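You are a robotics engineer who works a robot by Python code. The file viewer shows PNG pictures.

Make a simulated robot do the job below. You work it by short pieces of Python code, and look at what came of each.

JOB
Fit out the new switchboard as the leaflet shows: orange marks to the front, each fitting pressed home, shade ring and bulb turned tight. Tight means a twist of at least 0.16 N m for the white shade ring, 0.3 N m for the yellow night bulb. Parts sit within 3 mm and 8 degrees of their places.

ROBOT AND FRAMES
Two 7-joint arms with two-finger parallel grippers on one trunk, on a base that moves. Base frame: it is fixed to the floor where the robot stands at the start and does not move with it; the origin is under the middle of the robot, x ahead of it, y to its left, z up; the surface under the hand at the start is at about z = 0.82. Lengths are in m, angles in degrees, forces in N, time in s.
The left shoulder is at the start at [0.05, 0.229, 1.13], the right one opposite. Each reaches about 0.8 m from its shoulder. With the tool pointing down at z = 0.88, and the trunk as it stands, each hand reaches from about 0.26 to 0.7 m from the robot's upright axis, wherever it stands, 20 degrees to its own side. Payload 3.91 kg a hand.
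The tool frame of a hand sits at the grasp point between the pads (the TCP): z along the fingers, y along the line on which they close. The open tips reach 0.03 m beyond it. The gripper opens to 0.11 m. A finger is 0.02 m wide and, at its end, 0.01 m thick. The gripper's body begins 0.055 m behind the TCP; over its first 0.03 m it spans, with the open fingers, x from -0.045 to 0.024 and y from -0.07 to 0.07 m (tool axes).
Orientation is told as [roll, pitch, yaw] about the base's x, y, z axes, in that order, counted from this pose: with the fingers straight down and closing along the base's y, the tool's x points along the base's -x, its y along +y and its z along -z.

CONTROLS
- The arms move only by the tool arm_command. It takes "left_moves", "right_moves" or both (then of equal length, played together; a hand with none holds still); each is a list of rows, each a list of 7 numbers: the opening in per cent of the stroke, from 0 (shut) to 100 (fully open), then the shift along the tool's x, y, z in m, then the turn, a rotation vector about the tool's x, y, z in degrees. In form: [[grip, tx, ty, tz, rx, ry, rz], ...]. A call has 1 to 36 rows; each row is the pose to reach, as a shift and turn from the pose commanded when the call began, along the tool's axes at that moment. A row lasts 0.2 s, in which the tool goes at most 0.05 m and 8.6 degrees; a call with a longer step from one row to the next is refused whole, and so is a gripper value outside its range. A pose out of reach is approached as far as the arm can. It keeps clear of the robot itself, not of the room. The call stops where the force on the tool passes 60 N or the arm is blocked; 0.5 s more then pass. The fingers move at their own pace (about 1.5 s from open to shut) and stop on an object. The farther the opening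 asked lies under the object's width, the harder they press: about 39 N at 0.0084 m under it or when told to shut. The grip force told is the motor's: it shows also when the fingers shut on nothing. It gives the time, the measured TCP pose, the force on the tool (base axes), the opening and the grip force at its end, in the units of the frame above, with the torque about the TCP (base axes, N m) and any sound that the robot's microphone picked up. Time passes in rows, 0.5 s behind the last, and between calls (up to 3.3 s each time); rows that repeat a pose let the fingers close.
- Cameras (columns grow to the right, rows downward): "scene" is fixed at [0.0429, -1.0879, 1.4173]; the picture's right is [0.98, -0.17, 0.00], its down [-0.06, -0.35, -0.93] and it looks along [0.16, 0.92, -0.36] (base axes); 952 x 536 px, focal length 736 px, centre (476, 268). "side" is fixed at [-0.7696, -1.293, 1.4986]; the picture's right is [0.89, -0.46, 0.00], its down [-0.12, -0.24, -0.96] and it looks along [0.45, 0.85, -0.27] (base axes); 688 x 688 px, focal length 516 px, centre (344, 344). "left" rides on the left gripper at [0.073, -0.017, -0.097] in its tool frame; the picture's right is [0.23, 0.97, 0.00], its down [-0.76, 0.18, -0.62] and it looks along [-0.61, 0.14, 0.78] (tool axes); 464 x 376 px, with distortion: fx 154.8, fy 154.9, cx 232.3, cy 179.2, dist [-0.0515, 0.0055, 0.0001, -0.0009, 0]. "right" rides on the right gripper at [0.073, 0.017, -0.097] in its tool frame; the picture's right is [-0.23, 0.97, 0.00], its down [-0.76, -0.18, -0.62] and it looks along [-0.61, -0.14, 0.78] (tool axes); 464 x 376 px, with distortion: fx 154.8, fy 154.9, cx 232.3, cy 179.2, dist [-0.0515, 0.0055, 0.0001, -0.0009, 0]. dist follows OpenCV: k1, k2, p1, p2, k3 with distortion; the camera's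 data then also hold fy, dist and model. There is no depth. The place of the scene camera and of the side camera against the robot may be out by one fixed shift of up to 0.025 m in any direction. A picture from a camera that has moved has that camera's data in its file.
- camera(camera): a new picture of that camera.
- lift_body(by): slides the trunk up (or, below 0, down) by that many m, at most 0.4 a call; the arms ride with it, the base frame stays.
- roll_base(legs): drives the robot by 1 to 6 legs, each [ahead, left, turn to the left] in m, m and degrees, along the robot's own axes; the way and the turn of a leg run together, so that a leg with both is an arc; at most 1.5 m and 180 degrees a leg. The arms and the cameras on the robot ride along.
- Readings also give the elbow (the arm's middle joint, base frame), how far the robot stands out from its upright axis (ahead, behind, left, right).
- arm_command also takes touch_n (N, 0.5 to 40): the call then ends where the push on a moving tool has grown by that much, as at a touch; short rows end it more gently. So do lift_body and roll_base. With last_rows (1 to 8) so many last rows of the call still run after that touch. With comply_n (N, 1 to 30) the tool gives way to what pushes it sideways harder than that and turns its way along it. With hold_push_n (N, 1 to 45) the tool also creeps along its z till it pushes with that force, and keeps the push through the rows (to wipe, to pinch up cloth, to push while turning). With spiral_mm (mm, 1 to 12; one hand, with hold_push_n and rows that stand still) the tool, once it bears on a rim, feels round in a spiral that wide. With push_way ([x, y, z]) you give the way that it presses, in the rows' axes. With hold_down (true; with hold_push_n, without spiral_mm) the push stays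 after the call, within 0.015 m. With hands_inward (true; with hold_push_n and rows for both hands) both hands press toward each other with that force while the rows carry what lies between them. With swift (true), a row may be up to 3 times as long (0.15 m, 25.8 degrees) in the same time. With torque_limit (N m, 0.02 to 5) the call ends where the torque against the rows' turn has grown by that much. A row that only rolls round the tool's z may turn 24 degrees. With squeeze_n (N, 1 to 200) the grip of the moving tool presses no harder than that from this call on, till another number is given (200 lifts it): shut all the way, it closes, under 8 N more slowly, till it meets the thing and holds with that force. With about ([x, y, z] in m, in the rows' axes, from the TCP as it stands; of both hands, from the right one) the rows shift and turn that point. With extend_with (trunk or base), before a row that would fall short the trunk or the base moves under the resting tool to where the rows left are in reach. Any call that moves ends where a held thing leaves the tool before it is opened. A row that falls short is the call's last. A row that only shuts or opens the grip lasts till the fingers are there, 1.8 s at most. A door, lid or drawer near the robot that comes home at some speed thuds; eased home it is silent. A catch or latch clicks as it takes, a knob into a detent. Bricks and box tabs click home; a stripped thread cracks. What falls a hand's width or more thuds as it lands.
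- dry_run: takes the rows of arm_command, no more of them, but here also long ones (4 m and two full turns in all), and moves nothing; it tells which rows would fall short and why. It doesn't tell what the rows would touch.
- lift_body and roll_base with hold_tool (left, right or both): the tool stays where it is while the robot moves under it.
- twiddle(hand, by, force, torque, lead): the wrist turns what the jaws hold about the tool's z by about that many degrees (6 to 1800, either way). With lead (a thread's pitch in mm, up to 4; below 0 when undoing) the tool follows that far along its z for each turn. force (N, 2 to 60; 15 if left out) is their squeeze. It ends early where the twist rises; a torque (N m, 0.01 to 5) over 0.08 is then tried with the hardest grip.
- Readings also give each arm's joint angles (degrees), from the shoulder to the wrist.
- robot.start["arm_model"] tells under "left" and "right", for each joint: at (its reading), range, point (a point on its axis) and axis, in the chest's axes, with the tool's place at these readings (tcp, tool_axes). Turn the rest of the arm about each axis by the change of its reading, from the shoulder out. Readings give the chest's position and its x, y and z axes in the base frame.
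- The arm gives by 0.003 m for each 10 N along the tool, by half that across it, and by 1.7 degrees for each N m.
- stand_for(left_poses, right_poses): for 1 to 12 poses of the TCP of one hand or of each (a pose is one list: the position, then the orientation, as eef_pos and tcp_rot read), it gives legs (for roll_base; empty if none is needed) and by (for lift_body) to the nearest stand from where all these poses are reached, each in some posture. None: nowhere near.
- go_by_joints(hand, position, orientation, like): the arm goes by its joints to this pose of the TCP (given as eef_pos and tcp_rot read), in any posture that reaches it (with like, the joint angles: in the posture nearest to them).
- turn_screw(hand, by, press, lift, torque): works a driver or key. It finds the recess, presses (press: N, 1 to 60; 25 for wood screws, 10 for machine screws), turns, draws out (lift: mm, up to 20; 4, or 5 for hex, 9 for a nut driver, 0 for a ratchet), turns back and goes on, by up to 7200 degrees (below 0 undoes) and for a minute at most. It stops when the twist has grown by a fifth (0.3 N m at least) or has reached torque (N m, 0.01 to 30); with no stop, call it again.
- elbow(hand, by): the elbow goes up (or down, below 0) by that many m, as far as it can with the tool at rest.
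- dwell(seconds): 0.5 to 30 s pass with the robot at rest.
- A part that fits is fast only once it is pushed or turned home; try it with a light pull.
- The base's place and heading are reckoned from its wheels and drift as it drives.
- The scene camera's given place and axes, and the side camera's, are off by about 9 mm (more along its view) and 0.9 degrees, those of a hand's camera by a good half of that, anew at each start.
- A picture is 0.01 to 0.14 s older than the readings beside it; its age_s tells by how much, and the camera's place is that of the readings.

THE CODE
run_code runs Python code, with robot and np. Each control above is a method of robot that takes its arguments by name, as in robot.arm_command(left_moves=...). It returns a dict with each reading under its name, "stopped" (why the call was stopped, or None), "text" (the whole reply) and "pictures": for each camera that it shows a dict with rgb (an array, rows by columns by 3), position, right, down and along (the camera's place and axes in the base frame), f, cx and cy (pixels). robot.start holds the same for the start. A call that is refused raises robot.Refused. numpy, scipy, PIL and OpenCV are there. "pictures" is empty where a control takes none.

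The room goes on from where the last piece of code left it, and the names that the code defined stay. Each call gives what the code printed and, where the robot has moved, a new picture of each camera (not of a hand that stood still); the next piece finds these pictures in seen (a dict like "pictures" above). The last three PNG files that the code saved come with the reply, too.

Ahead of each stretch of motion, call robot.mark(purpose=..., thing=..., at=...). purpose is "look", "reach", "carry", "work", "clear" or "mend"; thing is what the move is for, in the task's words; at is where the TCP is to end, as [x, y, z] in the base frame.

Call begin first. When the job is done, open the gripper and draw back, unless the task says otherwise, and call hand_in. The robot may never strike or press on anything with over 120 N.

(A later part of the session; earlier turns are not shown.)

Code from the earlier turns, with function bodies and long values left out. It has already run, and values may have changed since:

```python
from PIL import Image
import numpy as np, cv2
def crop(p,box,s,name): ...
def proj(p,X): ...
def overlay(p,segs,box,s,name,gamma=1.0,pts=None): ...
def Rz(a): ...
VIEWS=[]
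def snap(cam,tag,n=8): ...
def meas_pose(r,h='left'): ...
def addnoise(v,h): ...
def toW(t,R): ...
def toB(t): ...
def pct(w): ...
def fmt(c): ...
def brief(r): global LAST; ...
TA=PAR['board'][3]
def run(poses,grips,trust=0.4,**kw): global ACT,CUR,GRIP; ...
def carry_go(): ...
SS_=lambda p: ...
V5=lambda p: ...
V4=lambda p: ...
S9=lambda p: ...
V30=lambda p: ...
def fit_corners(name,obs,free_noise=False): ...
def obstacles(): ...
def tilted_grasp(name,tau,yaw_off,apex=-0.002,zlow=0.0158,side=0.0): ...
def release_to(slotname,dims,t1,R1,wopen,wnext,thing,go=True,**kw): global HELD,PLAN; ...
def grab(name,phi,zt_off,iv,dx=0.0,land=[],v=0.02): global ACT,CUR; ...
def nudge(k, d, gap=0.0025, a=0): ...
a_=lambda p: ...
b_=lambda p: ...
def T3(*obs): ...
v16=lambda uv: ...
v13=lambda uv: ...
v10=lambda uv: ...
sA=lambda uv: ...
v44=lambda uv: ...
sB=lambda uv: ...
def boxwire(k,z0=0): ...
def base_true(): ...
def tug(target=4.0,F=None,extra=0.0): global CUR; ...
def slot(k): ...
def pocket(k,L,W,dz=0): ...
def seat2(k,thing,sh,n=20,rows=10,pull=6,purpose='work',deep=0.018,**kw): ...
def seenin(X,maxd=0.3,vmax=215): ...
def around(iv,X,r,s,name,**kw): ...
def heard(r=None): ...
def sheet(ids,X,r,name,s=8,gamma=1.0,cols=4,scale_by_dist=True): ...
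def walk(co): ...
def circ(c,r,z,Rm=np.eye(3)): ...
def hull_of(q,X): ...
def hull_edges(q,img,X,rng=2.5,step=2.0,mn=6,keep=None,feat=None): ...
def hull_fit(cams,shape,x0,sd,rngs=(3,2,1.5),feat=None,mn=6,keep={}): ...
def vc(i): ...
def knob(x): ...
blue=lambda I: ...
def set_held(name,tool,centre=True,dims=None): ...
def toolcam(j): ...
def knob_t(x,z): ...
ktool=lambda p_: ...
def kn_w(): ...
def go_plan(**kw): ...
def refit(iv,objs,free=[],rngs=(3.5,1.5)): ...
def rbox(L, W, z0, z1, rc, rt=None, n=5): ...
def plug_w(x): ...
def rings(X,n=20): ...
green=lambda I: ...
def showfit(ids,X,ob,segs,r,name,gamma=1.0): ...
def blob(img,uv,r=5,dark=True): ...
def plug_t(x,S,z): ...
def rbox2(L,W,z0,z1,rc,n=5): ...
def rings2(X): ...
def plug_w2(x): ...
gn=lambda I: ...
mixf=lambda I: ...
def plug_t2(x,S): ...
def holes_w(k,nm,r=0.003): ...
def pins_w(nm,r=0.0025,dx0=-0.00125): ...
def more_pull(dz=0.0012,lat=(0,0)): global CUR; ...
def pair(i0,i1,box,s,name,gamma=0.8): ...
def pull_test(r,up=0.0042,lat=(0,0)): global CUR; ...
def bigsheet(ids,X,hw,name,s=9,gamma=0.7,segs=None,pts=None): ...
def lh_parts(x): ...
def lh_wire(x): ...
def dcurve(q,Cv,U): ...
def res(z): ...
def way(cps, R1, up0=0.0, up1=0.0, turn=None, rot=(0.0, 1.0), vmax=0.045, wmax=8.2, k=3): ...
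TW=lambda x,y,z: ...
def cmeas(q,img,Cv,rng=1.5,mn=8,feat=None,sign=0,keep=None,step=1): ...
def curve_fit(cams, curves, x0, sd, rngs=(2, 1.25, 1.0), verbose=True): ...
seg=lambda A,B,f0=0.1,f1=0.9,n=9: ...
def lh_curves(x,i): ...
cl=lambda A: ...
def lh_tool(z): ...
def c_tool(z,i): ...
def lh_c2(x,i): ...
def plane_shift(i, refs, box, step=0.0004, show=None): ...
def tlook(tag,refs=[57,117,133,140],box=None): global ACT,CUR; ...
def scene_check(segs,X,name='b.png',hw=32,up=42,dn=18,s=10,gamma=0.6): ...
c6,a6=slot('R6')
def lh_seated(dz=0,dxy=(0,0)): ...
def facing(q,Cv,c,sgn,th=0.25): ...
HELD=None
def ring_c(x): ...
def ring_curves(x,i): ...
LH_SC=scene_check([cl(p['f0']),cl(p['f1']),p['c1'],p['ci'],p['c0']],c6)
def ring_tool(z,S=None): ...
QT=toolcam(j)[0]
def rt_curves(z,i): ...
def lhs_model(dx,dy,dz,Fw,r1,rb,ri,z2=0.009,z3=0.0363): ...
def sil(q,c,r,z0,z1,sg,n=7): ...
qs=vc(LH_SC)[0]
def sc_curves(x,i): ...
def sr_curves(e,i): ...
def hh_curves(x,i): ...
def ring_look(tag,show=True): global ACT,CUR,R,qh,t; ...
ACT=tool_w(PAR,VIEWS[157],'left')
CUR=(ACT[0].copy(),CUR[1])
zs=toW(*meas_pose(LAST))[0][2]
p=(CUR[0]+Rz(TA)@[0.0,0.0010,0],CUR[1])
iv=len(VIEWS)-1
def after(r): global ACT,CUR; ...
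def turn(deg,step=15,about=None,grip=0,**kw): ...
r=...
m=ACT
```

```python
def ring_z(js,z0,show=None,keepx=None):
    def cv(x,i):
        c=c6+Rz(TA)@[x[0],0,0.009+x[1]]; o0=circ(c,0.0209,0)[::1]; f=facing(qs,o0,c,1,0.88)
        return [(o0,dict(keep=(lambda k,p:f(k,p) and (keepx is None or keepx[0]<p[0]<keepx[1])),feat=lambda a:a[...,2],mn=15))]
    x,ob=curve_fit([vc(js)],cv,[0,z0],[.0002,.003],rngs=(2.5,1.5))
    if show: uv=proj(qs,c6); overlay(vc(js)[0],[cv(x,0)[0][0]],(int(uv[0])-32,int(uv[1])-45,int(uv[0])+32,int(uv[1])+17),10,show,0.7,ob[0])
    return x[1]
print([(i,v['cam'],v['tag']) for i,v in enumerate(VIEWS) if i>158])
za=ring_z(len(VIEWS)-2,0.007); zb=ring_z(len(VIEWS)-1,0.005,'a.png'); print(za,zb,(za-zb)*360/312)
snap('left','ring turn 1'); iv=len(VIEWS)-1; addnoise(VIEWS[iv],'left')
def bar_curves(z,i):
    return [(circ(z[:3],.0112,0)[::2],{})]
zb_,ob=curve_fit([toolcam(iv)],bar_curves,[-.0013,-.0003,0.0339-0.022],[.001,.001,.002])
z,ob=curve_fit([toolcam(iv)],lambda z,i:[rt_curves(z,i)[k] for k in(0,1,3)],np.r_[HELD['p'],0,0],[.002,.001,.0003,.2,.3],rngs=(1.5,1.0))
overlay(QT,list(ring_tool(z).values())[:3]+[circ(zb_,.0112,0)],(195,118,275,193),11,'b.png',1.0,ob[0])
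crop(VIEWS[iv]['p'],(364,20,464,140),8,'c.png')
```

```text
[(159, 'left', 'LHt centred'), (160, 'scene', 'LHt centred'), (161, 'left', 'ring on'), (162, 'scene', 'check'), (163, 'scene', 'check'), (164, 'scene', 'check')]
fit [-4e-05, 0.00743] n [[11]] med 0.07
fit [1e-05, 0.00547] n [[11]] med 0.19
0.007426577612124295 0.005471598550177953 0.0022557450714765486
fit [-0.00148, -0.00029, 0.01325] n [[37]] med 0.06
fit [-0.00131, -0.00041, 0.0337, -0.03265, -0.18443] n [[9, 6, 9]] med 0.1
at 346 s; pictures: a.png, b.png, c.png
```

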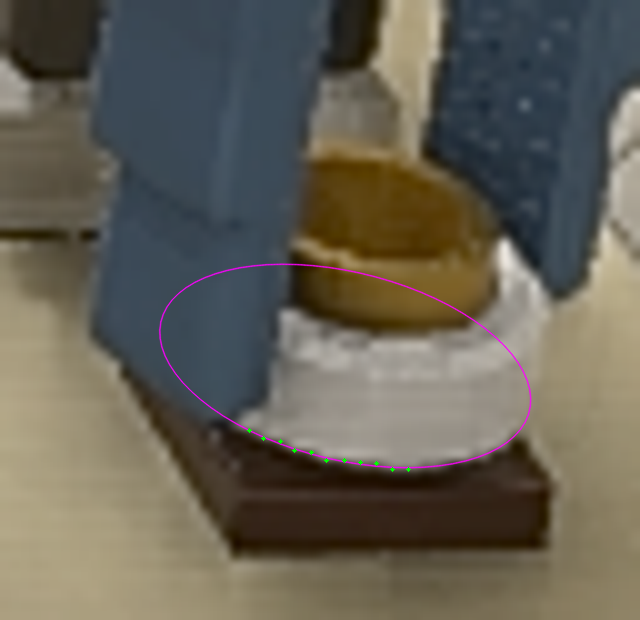

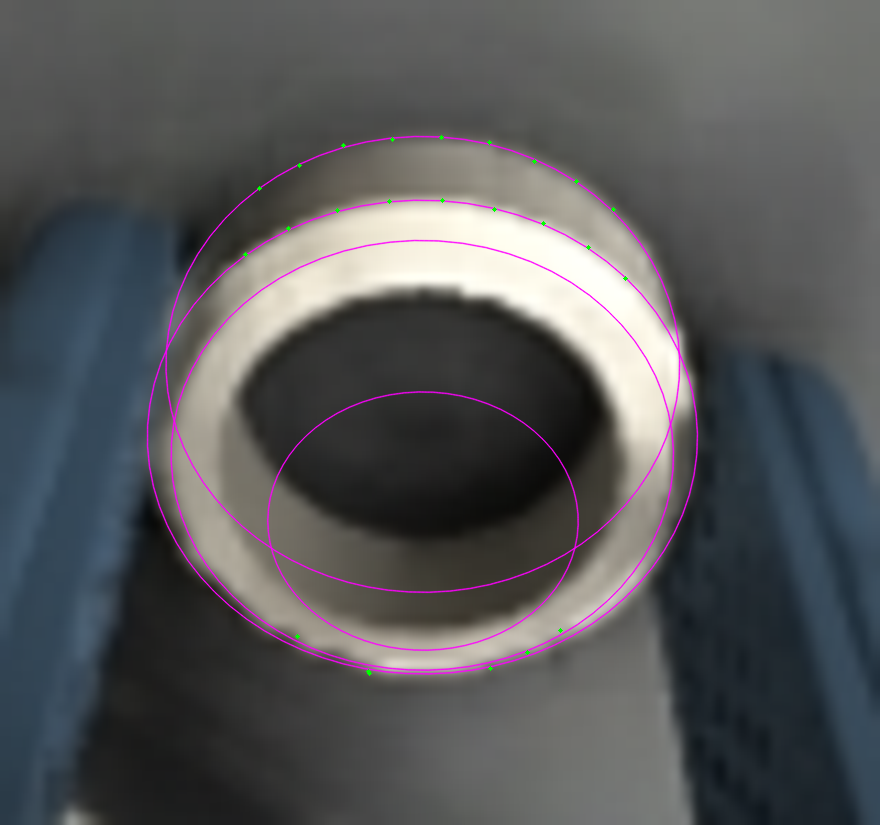

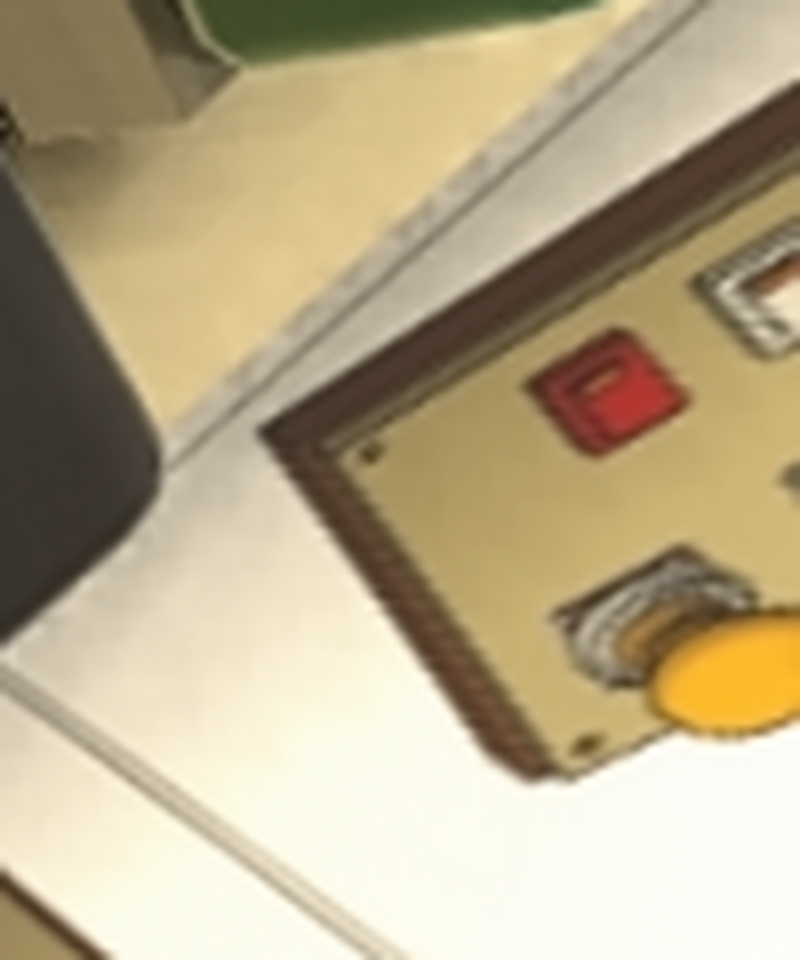

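```python
def wind_back(deg,w,shift=(0,0,0),shut=True,**kw):
    g=pct(w); n=int(np.ceil((deg-18)/23.5)); a=np.r_[8,np.linspace(8,deg-10,n+1)[1:],deg]
    rows=[[g,0,0,0,0,0,0]]+[[g,*shift,0,0,float(-v)] for v in a]+[[g,*shift,0,0,float(-deg)]]+([[0,*shift,0,0,float(-deg)]] if shut else [])
    r=robot.arm_command(left_moves=rows,**kw); after(r); return r
r=wind_back(314,0.050,(-0.0013,0,-0.0006),squeeze_n=10)
r=turn(316,16,hold_push_n=3,torque_limit=0.12)
js=scene_check([],c6,up=45,dn=17); print(ring_z(js,0.0035))
```

```text
t 351.5 F [0.0, -0.6, -0.4] T [0.02, 0.02, 0.02] w 0.0412 gf 9.9 q [71.1, 13.0, -78.7, 45.6, -107.9, 81.9, 153.4] elb z 1.1546 chest z 1.2486 left_mean force: [-0.04, -0.29, -0.09]
   at [0.5278 -0.3913 0.9157] rpy [ 7.0000e-02  1.0000e-02 -1.2006e+02] ["left joints allow a turn about the tool's z of: [320.0, -20.0]"]
t 356.2 F [-2.9, 0.7, 3.6] T [-0.04, 0.02, 0.03] w 0.0412 gf 10.0 q [75.7, 13.1, -91.4, 44.8, -96.4, 76.9, -162.4] elb z 1.1718 chest z 1.2486
   at [0.5266 -0.3909 0.9136] rpy [ -0.25   0.14 -76.3 ] ["left joints allow a turn about the tool's z of: [10.0, -330.0]"]
   turned 315.8 sank mm 2.08
fit [3e-05, 0.00381] n [[11]] med 0.09
0.0038127199312780174
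at 356 s; pictures: scene, left, side, b.png
```

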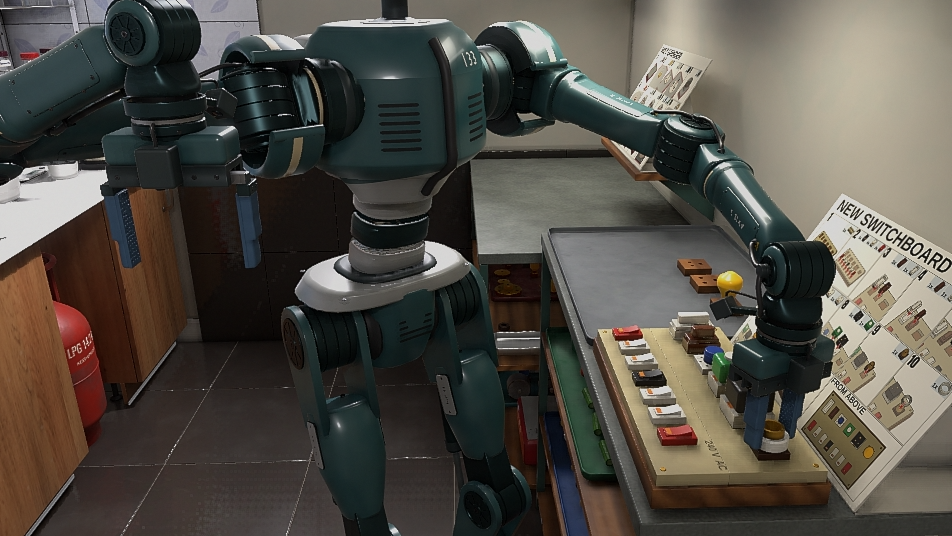

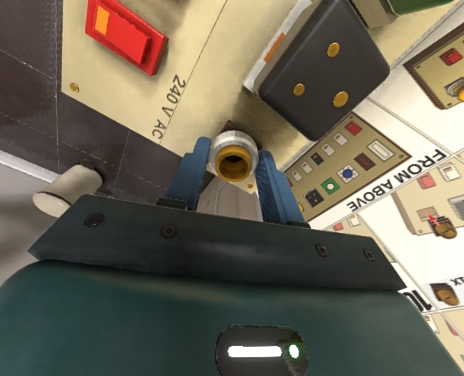

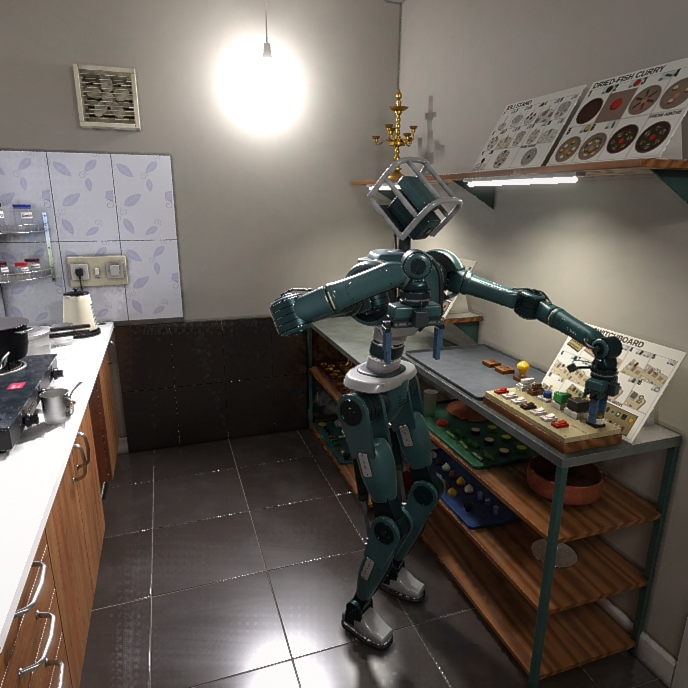

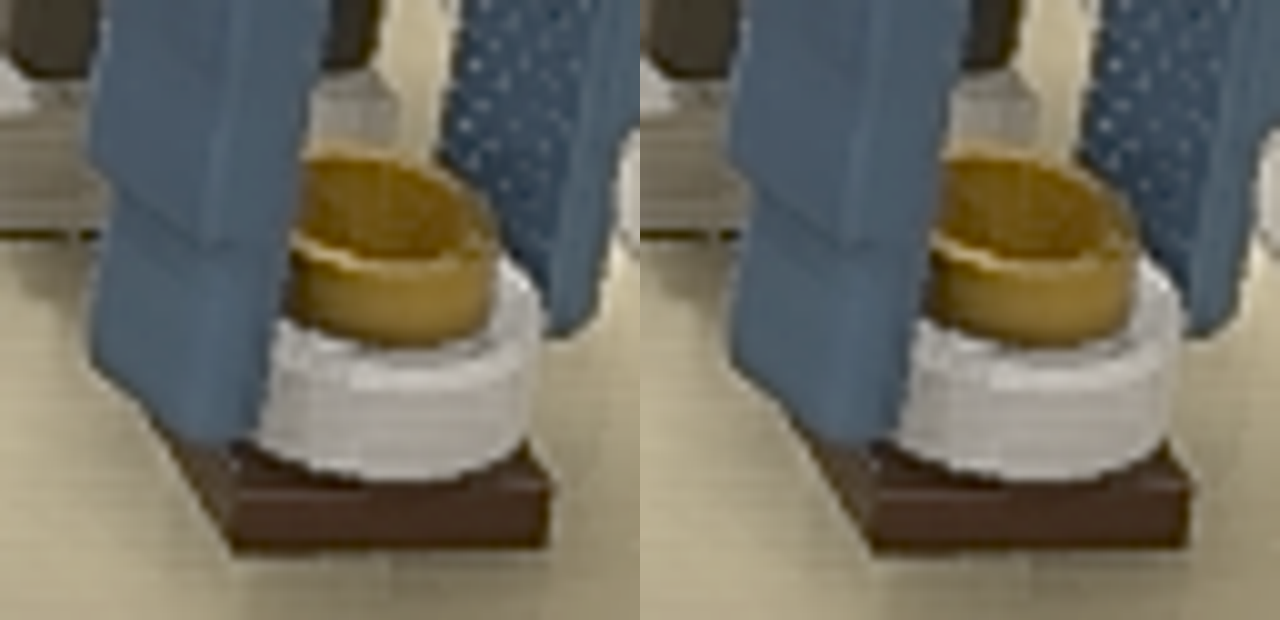

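```python
def ring_in_hand(tag='ring'):
    snap('left',tag); iv=len(VIEWS)-1; addnoise(VIEWS[iv],'left')
    zb_,ob=curve_fit([toolcam(iv)],bar_curves,[0,-.0003,0.008],[.002,.001,.003],rngs=(3,2,1.25,1.0),verbose=False)
    z,ob=curve_fit([toolcam(iv)],lambda z,i:[rt_curves(z,i)[k] for k in(0,1,3)],np.r_[zb_[:2],0.033,0,0],[.0002,.0002,.003,.1,.1],rngs=(2,1.5,1.0),verbose=False)
    print('barrel top in tool mm',np.round(zb_*1000,2),'ring underside',np.round(z[:3]*1000,2),'tips over flange',round((zb_[2]+0.0268-0.03)*1000,2)); return zb_,z
zb_,z=ring_in_hand()
r=wind_back(316,0.050,(zb_[0]*0.5,0,-0.003),squeeze_n=10)
zb_,z=ring_in_hand()
```

```text
barrel top in tool mm [ 4.8  -0.84 -0.35] ring underside [ 4.86 -0.75 29.37] tips over flange -3.55
t 361.4 F [3.7, -4.2, 0.2] T [-0.03, 0.05, 0.0] w 0.0413 gf 10.2 q [71.8, 14.0, -81.0, 47.2, -106.3, 80.9, 154.7] elb z 1.1587 chest z 1.2485 left_mean force: [1.34, -1.55, -0.2]
   at [0.5280 -0.3887 0.9142] rpy [   0.27   -0.13 -119.73] ["left joints allow a turn about the tool's z of: [320.0, -20.0]"]
barrel top in tool mm [-3.330e+00 -1.000e-02  1.145e+01] ring underside [-0.54 -0.84 27.47] tips over flange 8.25
at 361 s; pictures: scene, left, side
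```

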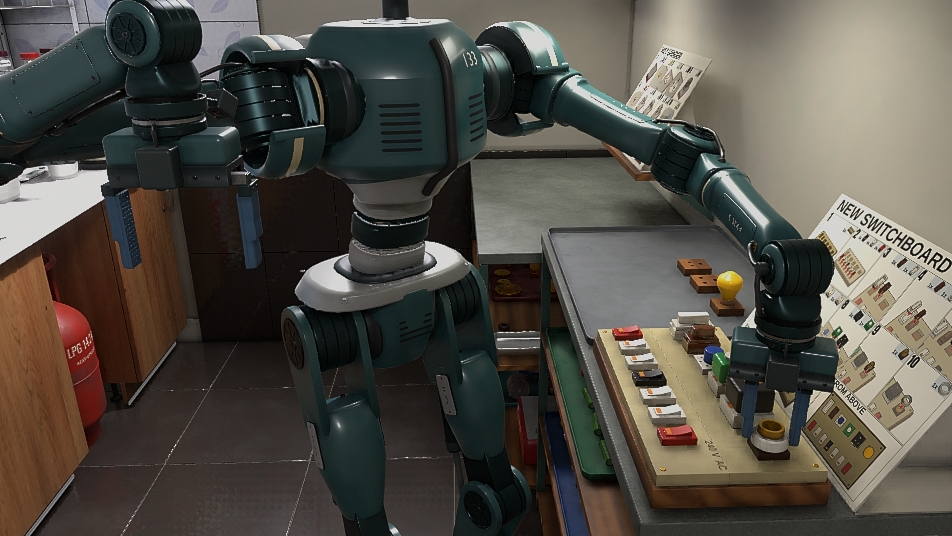

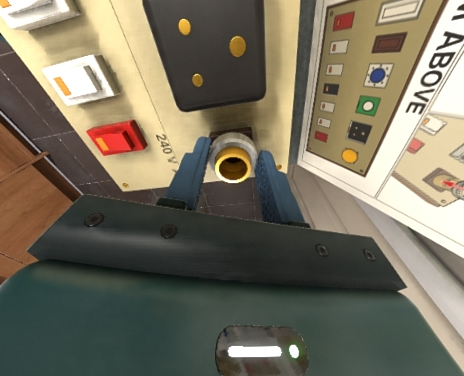

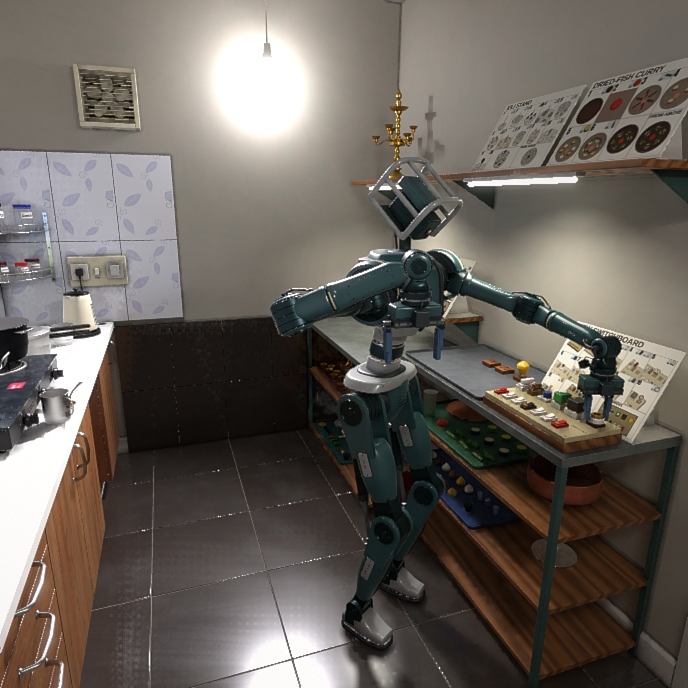

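```python
def bar_curves(z,i): return [(circ(z[:3],.0112,0)[::2],dict(feat=lambda a:a[...,0],sign=SGN,mn=8))]
def ring_in_hand(iv,z0,show=None):
    zb_,ob1=curve_fit([toolcam(iv)],bar_curves,z0,[.002,.001,.002],rngs=(1.5,1.25,1.0))
    z,ob=curve_fit([toolcam(iv)],lambda z,i:[rt_curves(z,i)[k] for k in(0,3)],np.r_[zb_[:2],z0[2]+0.0235,0,0],[.00005,.00005,.003,.01,.01],rngs=(1.5,1.0))
    print('barrel top in tool mm',np.round(zb_*1000,2),'ring underside',np.round(z[:3]*1000,2),'tips over flange',round((zb_[2]+0.0268-0.03)*1000,2))
    return zb_,z,overlay(toolcam(iv)[0],list(ring_tool(z).values())[:3]+[circ(zb_,.0112,0)],(200,122,268,192),9,None,0.9,ob[0]+ob1[0])
P_=proj(QT,circ([0,0,0.01],.0112,0)[::2]); Tn=np.gradient(P_,axis=0); SGN=int(np.sign(np.array([Tn[3,1],-Tn[3,0]])@(P_[3]-P_.mean(0)))); print(SGN)
n=len(VIEWS); a=ring_in_hand(n-2,[0,-.0003,0.0085]); b=ring_in_hand(n-1,[-0.002,-.0003,0.0095]); Image.fromarray(np.hstack([a[2],b[2]])).save('a.png')
```

```text
1
fit [-0.00104, -0.00036, 0.0098] n [[37]] med 0.1
fit [-0.00104, -0.00036, 0.03276, -0.00011, -3e-05] n [[10, 9]] med 0.09
barrel top in tool mm [-1.04 -0.36  9.8 ] ring underside [-1.04 -0.36 32.76] tips over flange 6.6
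fit [-0.00347, 2e-05, 0.01165] n [[37]] med 0.07
fit [-0.00347, 1e-05, 0.03519, -0.0001, 0.00017] n [[10, 9]] med 0.13
barrel top in tool mm [-3.47  0.02 11.65] ring underside [-3.470e+00  1.000e-02  3.519e+01] tips over flange 8.45
at 361 s; pictures: a.png
```

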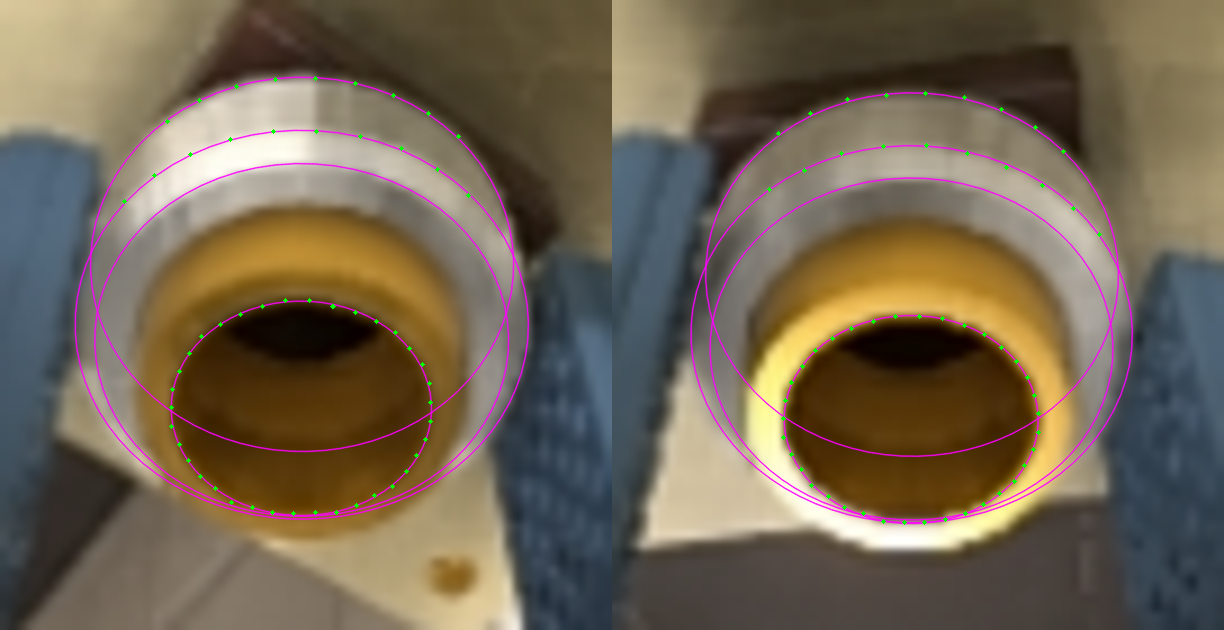

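```python
def turn(deg,step=15,about=None,grip=0,shift=(0,0,0),**kw):
    n=int(np.ceil(abs(deg)/step)); a=np.r_[np.linspace(0,deg,n+1)[1:]]; a=np.r_[a[0]*0.4,a] if n>3 else a
    rows=[[grip,*shift,0,0,float(v)] for v in a]
    if about is not None: kw['about']=list(about)
    z=toW(*meas_pose(LAST))[0][2]; j7=LAST['left_joint angles'][6]; r=robot.arm_command(left_moves=rows,**kw); after(r)
    print('   turned',round(j7-r['left_joint angles'][6],1),'sank mm',round((z-ACT[0][2])*1000,2)); return r
r=turn(316,15,about=(-0.0031,0,0),shift=(-0.0002,0.0007,0),hold_push_n=3,torque_limit=0.12)
js=scene_check([],c6,up=45,dn=17); print(ring_z(js,0.002))
snap('left','ring turn 3'); iv=len(VIEWS)-1; addnoise(VIEWS[iv],'left'); a=ring_in_hand(iv,[-0.0033,-.0002,0.0098]); Image.fromarray(a[2]).save('a.png')
```

```text
t 366.6 F [3.7, -0.5, 0.9] T [0.01, -0.11, 0.01] w 0.0413 gf 9.3 q [76.0, 13.7, -92.3, 46.3, -96.2, 76.6, -161.0] elb z 1.176 chest z 1.2486
   at [0.5264 -0.3887 0.9131] rpy [ 5.000e-02 -4.000e-02 -7.596e+01] ["left joints allow a turn about the tool's z of: [10.0, -330.0]"]
   turned 315.7 sank mm 1.09
fit [0.0, 0.00219] n [[11]] med 0.14
0.0021901063046176855
fit [-0.00315, -0.00016, 0.00913] n [[37]] med 0.07
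fit [-0.00316, -0.00017, 0.03414, -0.00013, 5e-05] n [[9, 9]] med 0.08
barrel top in tool mm [-3.15 -0.16  9.13] ring underside [-3.16 -0.17 34.14] tips over flange 5.93
at 367 s; pictures: scene, left, side, b.png, a.png
```

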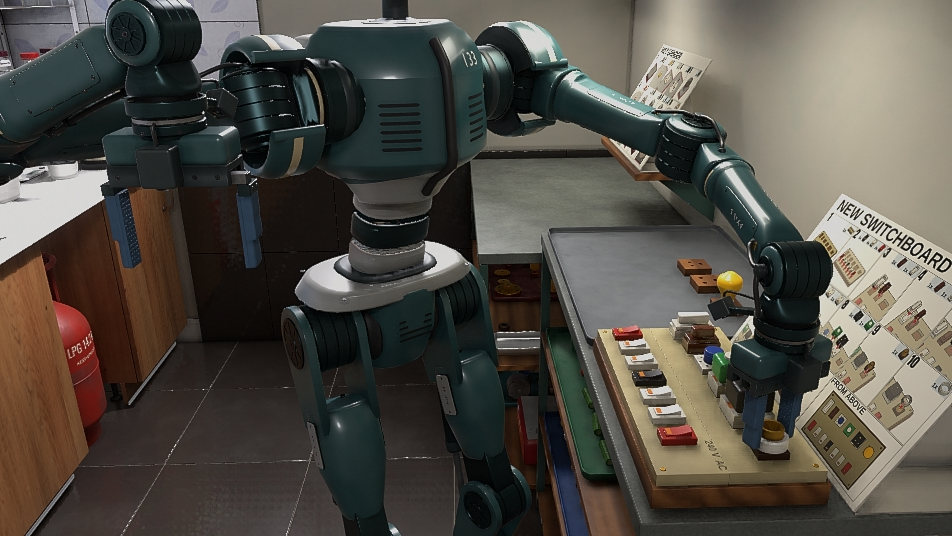

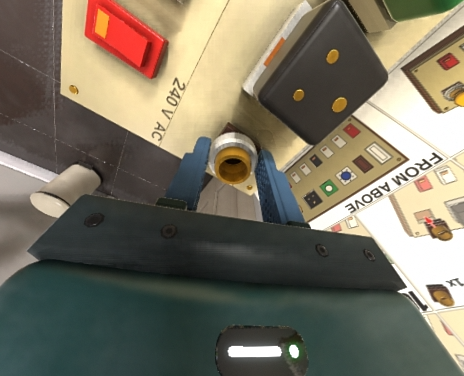

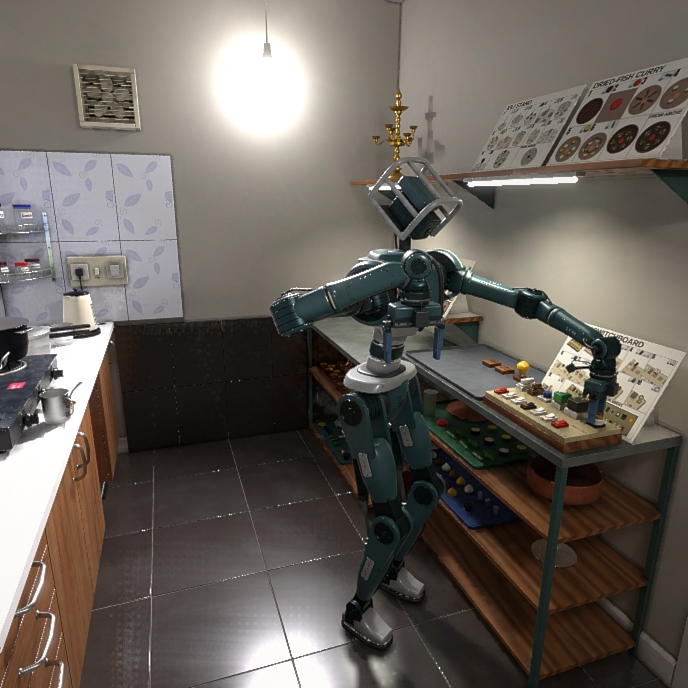

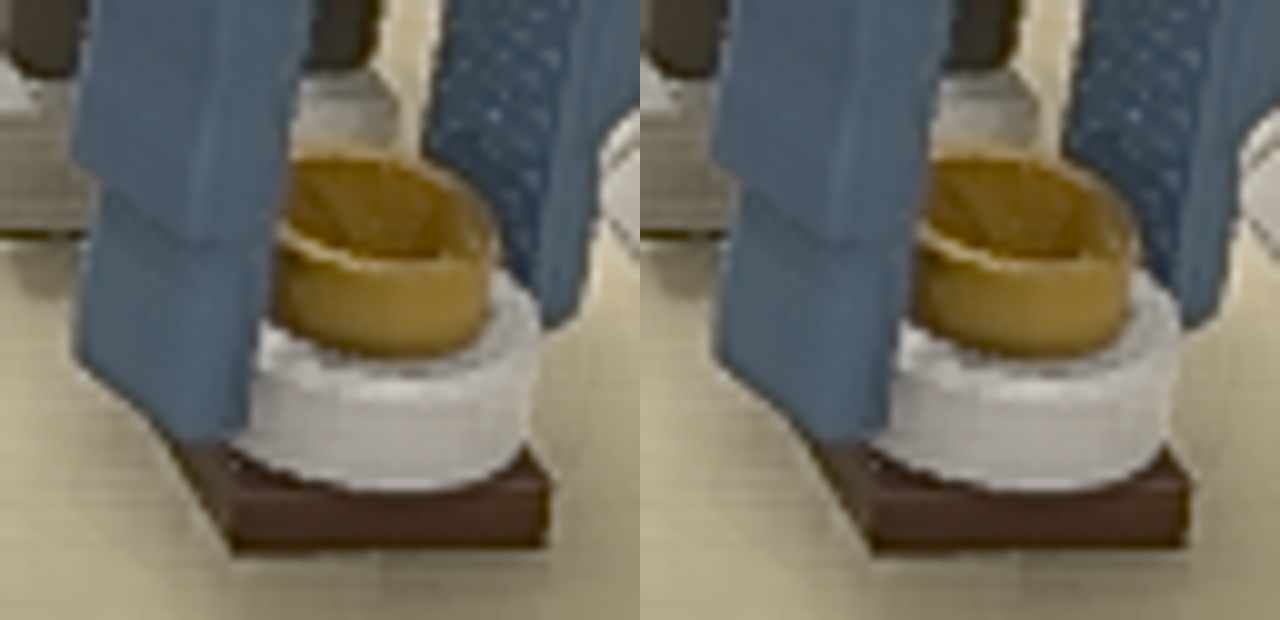

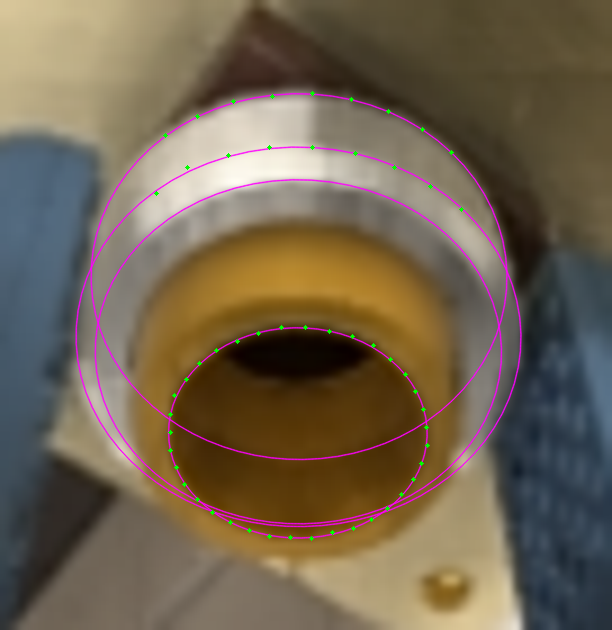

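```python
r=wind_back(314,0.050,(-0.0029,0.0004,-0.0005),shut=False)
snap('left','ring back 3'); iv=len(VIEWS)-1; addnoise(VIEWS[iv],'left'); a=ring_in_hand(iv,[-0.0002,-.0002,0.0085]); Image.fromarray(a[2]).save('a.png')
if np.linalg.norm(a[0][:2])<0.0016 and 0.032<a[1][2]<0.036:
    r=robot.twiddle(hand='left',by=540,force=12,torque=0.23,lead=2.0); after(r); print(r['text'])
    js=scene_check([],c6,up=45,dn=17); print(ring_z(js,0.001))
```

```text
t 370.4 F [-0.5, 0.6, -0.5] T [0.02, 0.03, -0.04] w 0.0504 gf 0.1 q [72.4, 12.9, -83.1, 45.0, -104.1, 80.0, 151.9] elb z 1.1576 chest z 1.2486
   at [0.5259 -0.3903 0.9121] rpy [-1.7000e-01  9.0000e-02 -1.2177e+02] ["left joints allow a turn about the tool's z of: [320.0, -20.0]"]
fit [-0.00095, 0.0012, 0.00811] n [[37]] med 0.08
fit [-0.00095, 0.00118, 0.03325, -0.00011, 0.00012] n [[10, 10]] med 0.08
barrel top in tool mm [-0.95  1.2   8.11] ring underside [-0.95  1.18 33.25] tips over flange 4.91
t 386.1 F [0.4, -0.4, -0.7] T [0.0, 0.0, 0.05] w 0.0632 gf 0.0 q [73.9, 12.6, -87.1, 44.2, -100.7, 78.3, 62.1] elb z 1.1642 chest z 1.2486 left_mean force: [0.33, -0.01, 0.0] fingers rolled: 134.0 strokes: 3 stopped: the twist at the wrist rose to the torque asked for
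   at [0.5273 -0.3916 0.9109] rpy [-1.1000e-01  1.7000e-01  1.4845e+02] []
t: 386.1
left_eef_pos: [0.5332, -0.3835, 0.9114]
left_tcp_rot: [-0.1, 0.1, 149.1]
left_force: [0.4, -0.4, -0.7]
left_mean force: [0.33, -0.01, 0.0]
left_ft_torque: [0.0, 0.0, 0.05]
left_gripper_width: 0.0632
left_grip_force: 0.0
left_joint angles: [73.9, 12.6, -87.1, 44.2, -100.7, 78.3, 62.1]
left_elbow: [0.5274, -0.0925, 1.1642]
right_eef_pos: [-0.0996, -0.3575, 1.1732]
right_tcp_rot: [0.1, 0.2, -100.4]
right_force: [0.0, 0.4, 0.1]
right_mean force: [-0.26, -0.03, -0.03]
right_ft_torque: [0.03, 0.0, 0.0]
right_gripper_width: 0.1102
right_grip_force: 0.1
right_joint angles: [110.8, 97.3, -83.9, 128.5, -74.5, 112.2, -106.1]
right_elbow: [-0.339, -0.2159, 1.2429]
trunk travel left (down, up): [-0.469, 0.034]
robot x, y, heading: [0.1153, 0.076, -61.0]
stands out: [0.684, 0.295, 0.34, 0.6]
chest position: [0.1183, 0.0745, 1.2486]
chest axes: [[0.4899, -0.8718, 0.0], [0.8718, 0.4899, 0.0], [0.0, 0.0, 1.0]]
stops so far: 1
fingers rolled: 134.0
strokes: 3
stopped: the twist at the wrist rose to the torque asked for
fit [-1e-05, -0.00267] n [[1]] med 0.03
-0.002670297445737472
at 386 s; pictures: scene, left, side, a.png, b.png
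```

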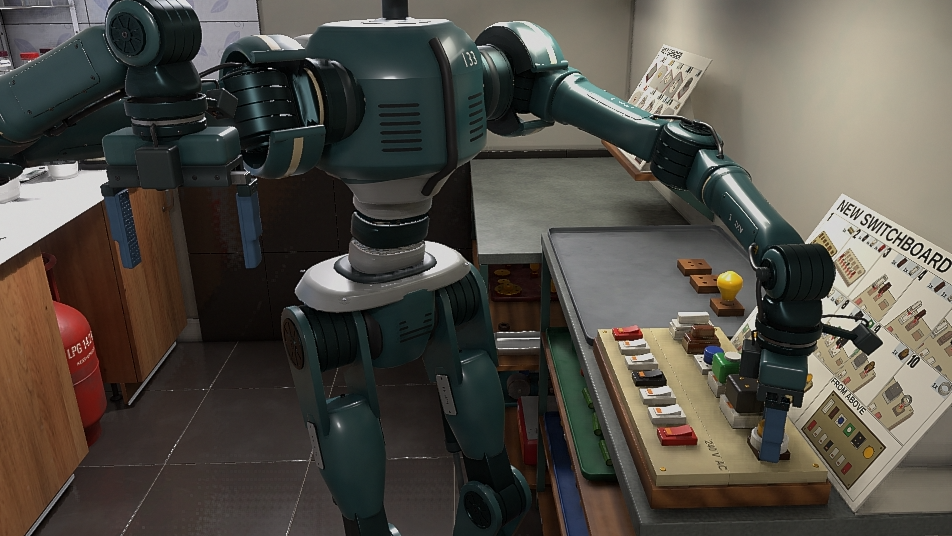

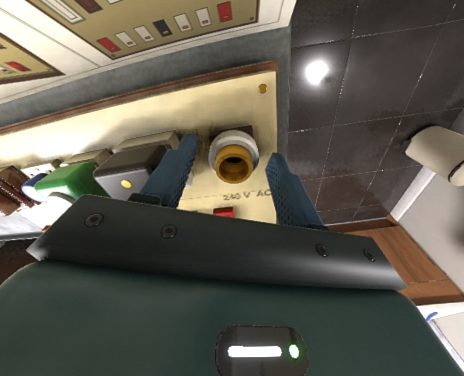

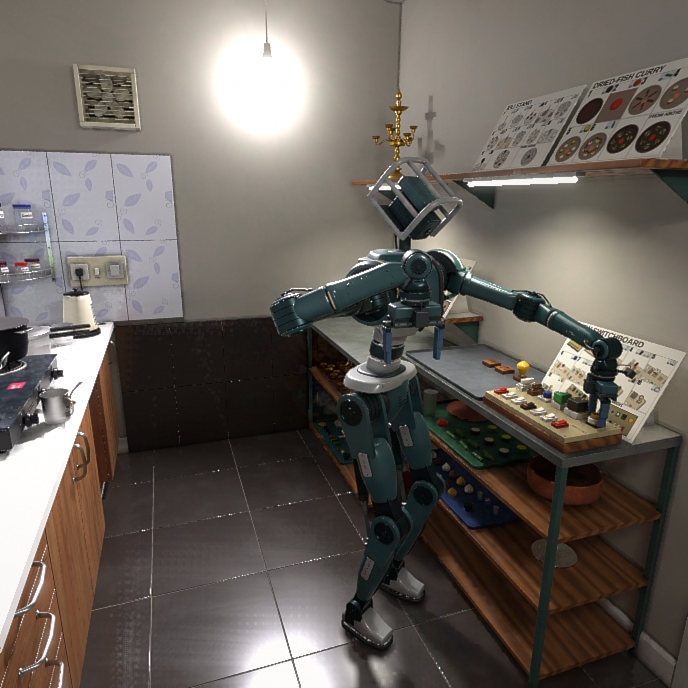

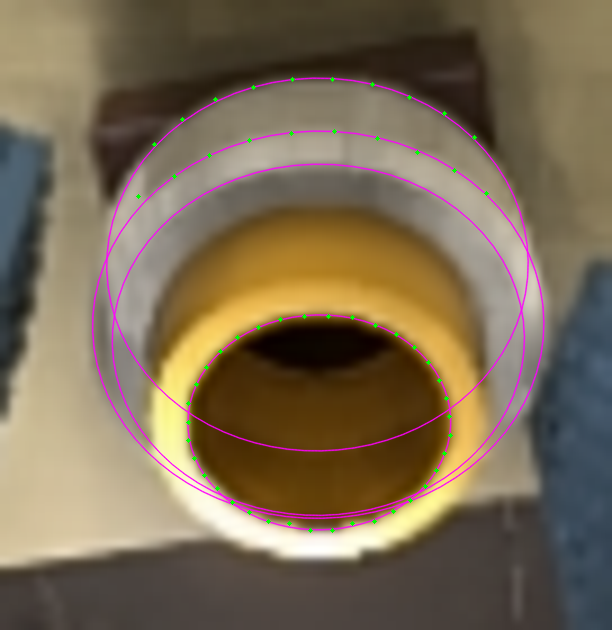

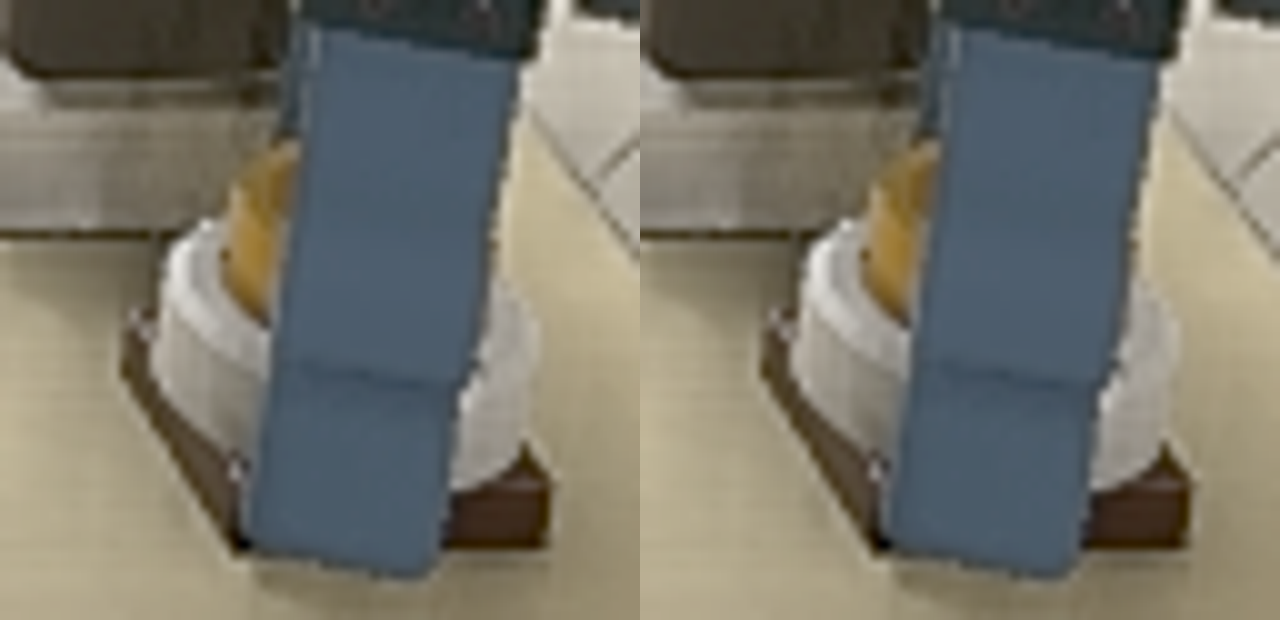

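```python
snap('left','ring tight'); iv=len(VIEWS)-1; addnoise(VIEWS[iv],'left'); a=ring_in_hand(iv,[0.0,-.0002,0.0072])
def sc2(x,i):
    c=c6+Rz(TA)@[x[0],0,0.009+x[1]]; o0=circ(c,0.0209,0); f=facing(qs,o0,c,1,0.2); uv=proj(qs,c6); x0_=int(uv[0])-32
    return [(o0,dict(keep=(lambda k,p:f(k,p) and (16<p[0]-x0_<22.5 or 47<p[0]-x0_<51)),feat=lambda a:a[...,2],mn=15))]
for js_ in range(160,len(VIEWS)):
    if VIEWS[js_]['cam']=='scene' and js_>=163: print(js_,end=' '); x,ob=curve_fit([vc(js_)],sc2,[0,{163:.0074,164:.0055}.get(js_,.002)],[.0002,.003],rngs=(2.0,1.5))
uv=proj(qs,c6); B_=overlay(vc(js)[0],[sc2(x,0)[0][0]],(int(uv[0])-32,int(uv[1])-50,int(uv[0])+32,int(uv[1])+20),9,None,0.7,ob[0])
Image.fromarray(np.hstack([a[2],B_])).save('a.png')
bigsheet([55,130,132,56],[0.716,0.077,0.87],60,'b.png',s=5,gamma=1.0)
q=vc(LH_SC)[0]; uv=proj(q,np.array([0.716,0.077,0.865])); crop(q,(int(uv[0])-30,int(uv[1])-32,int(uv[0])+30,int(uv[1])+32),14,'c.png'); print(uv)
```

```text
fit [-0.00045, -0.0002, 0.00694] n [[37]] med 0.05
fit [-0.00045, -0.00021, 0.03237, -3e-05, 6e-05] n [[9, 9]] med 0.07
barrel top in tool mm [-0.45 -0.2   6.94] ring underside [-0.45 -0.21 32.37] tips over flange 3.74
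163 fit [1e-05, 0.0074] n [[10]] med 0.11
164 fit [-0.00016, 0.00506] n [[7]] med 0.13
166 fit [-0.00176, 0.00191] n [[6]] med 0.29
169 fit [-5e-05, 0.00186] n [[6]] med 0.13
172 fit [-0.0, 0.0013] n [[11]] med 0.08
{55: (295, 55), 130: (57, 50), 132: (61, 46), 56: (325, 71)}
[726.75016734 290.25400324]
at 386 s; pictures: x.png, b.png, c.png
```

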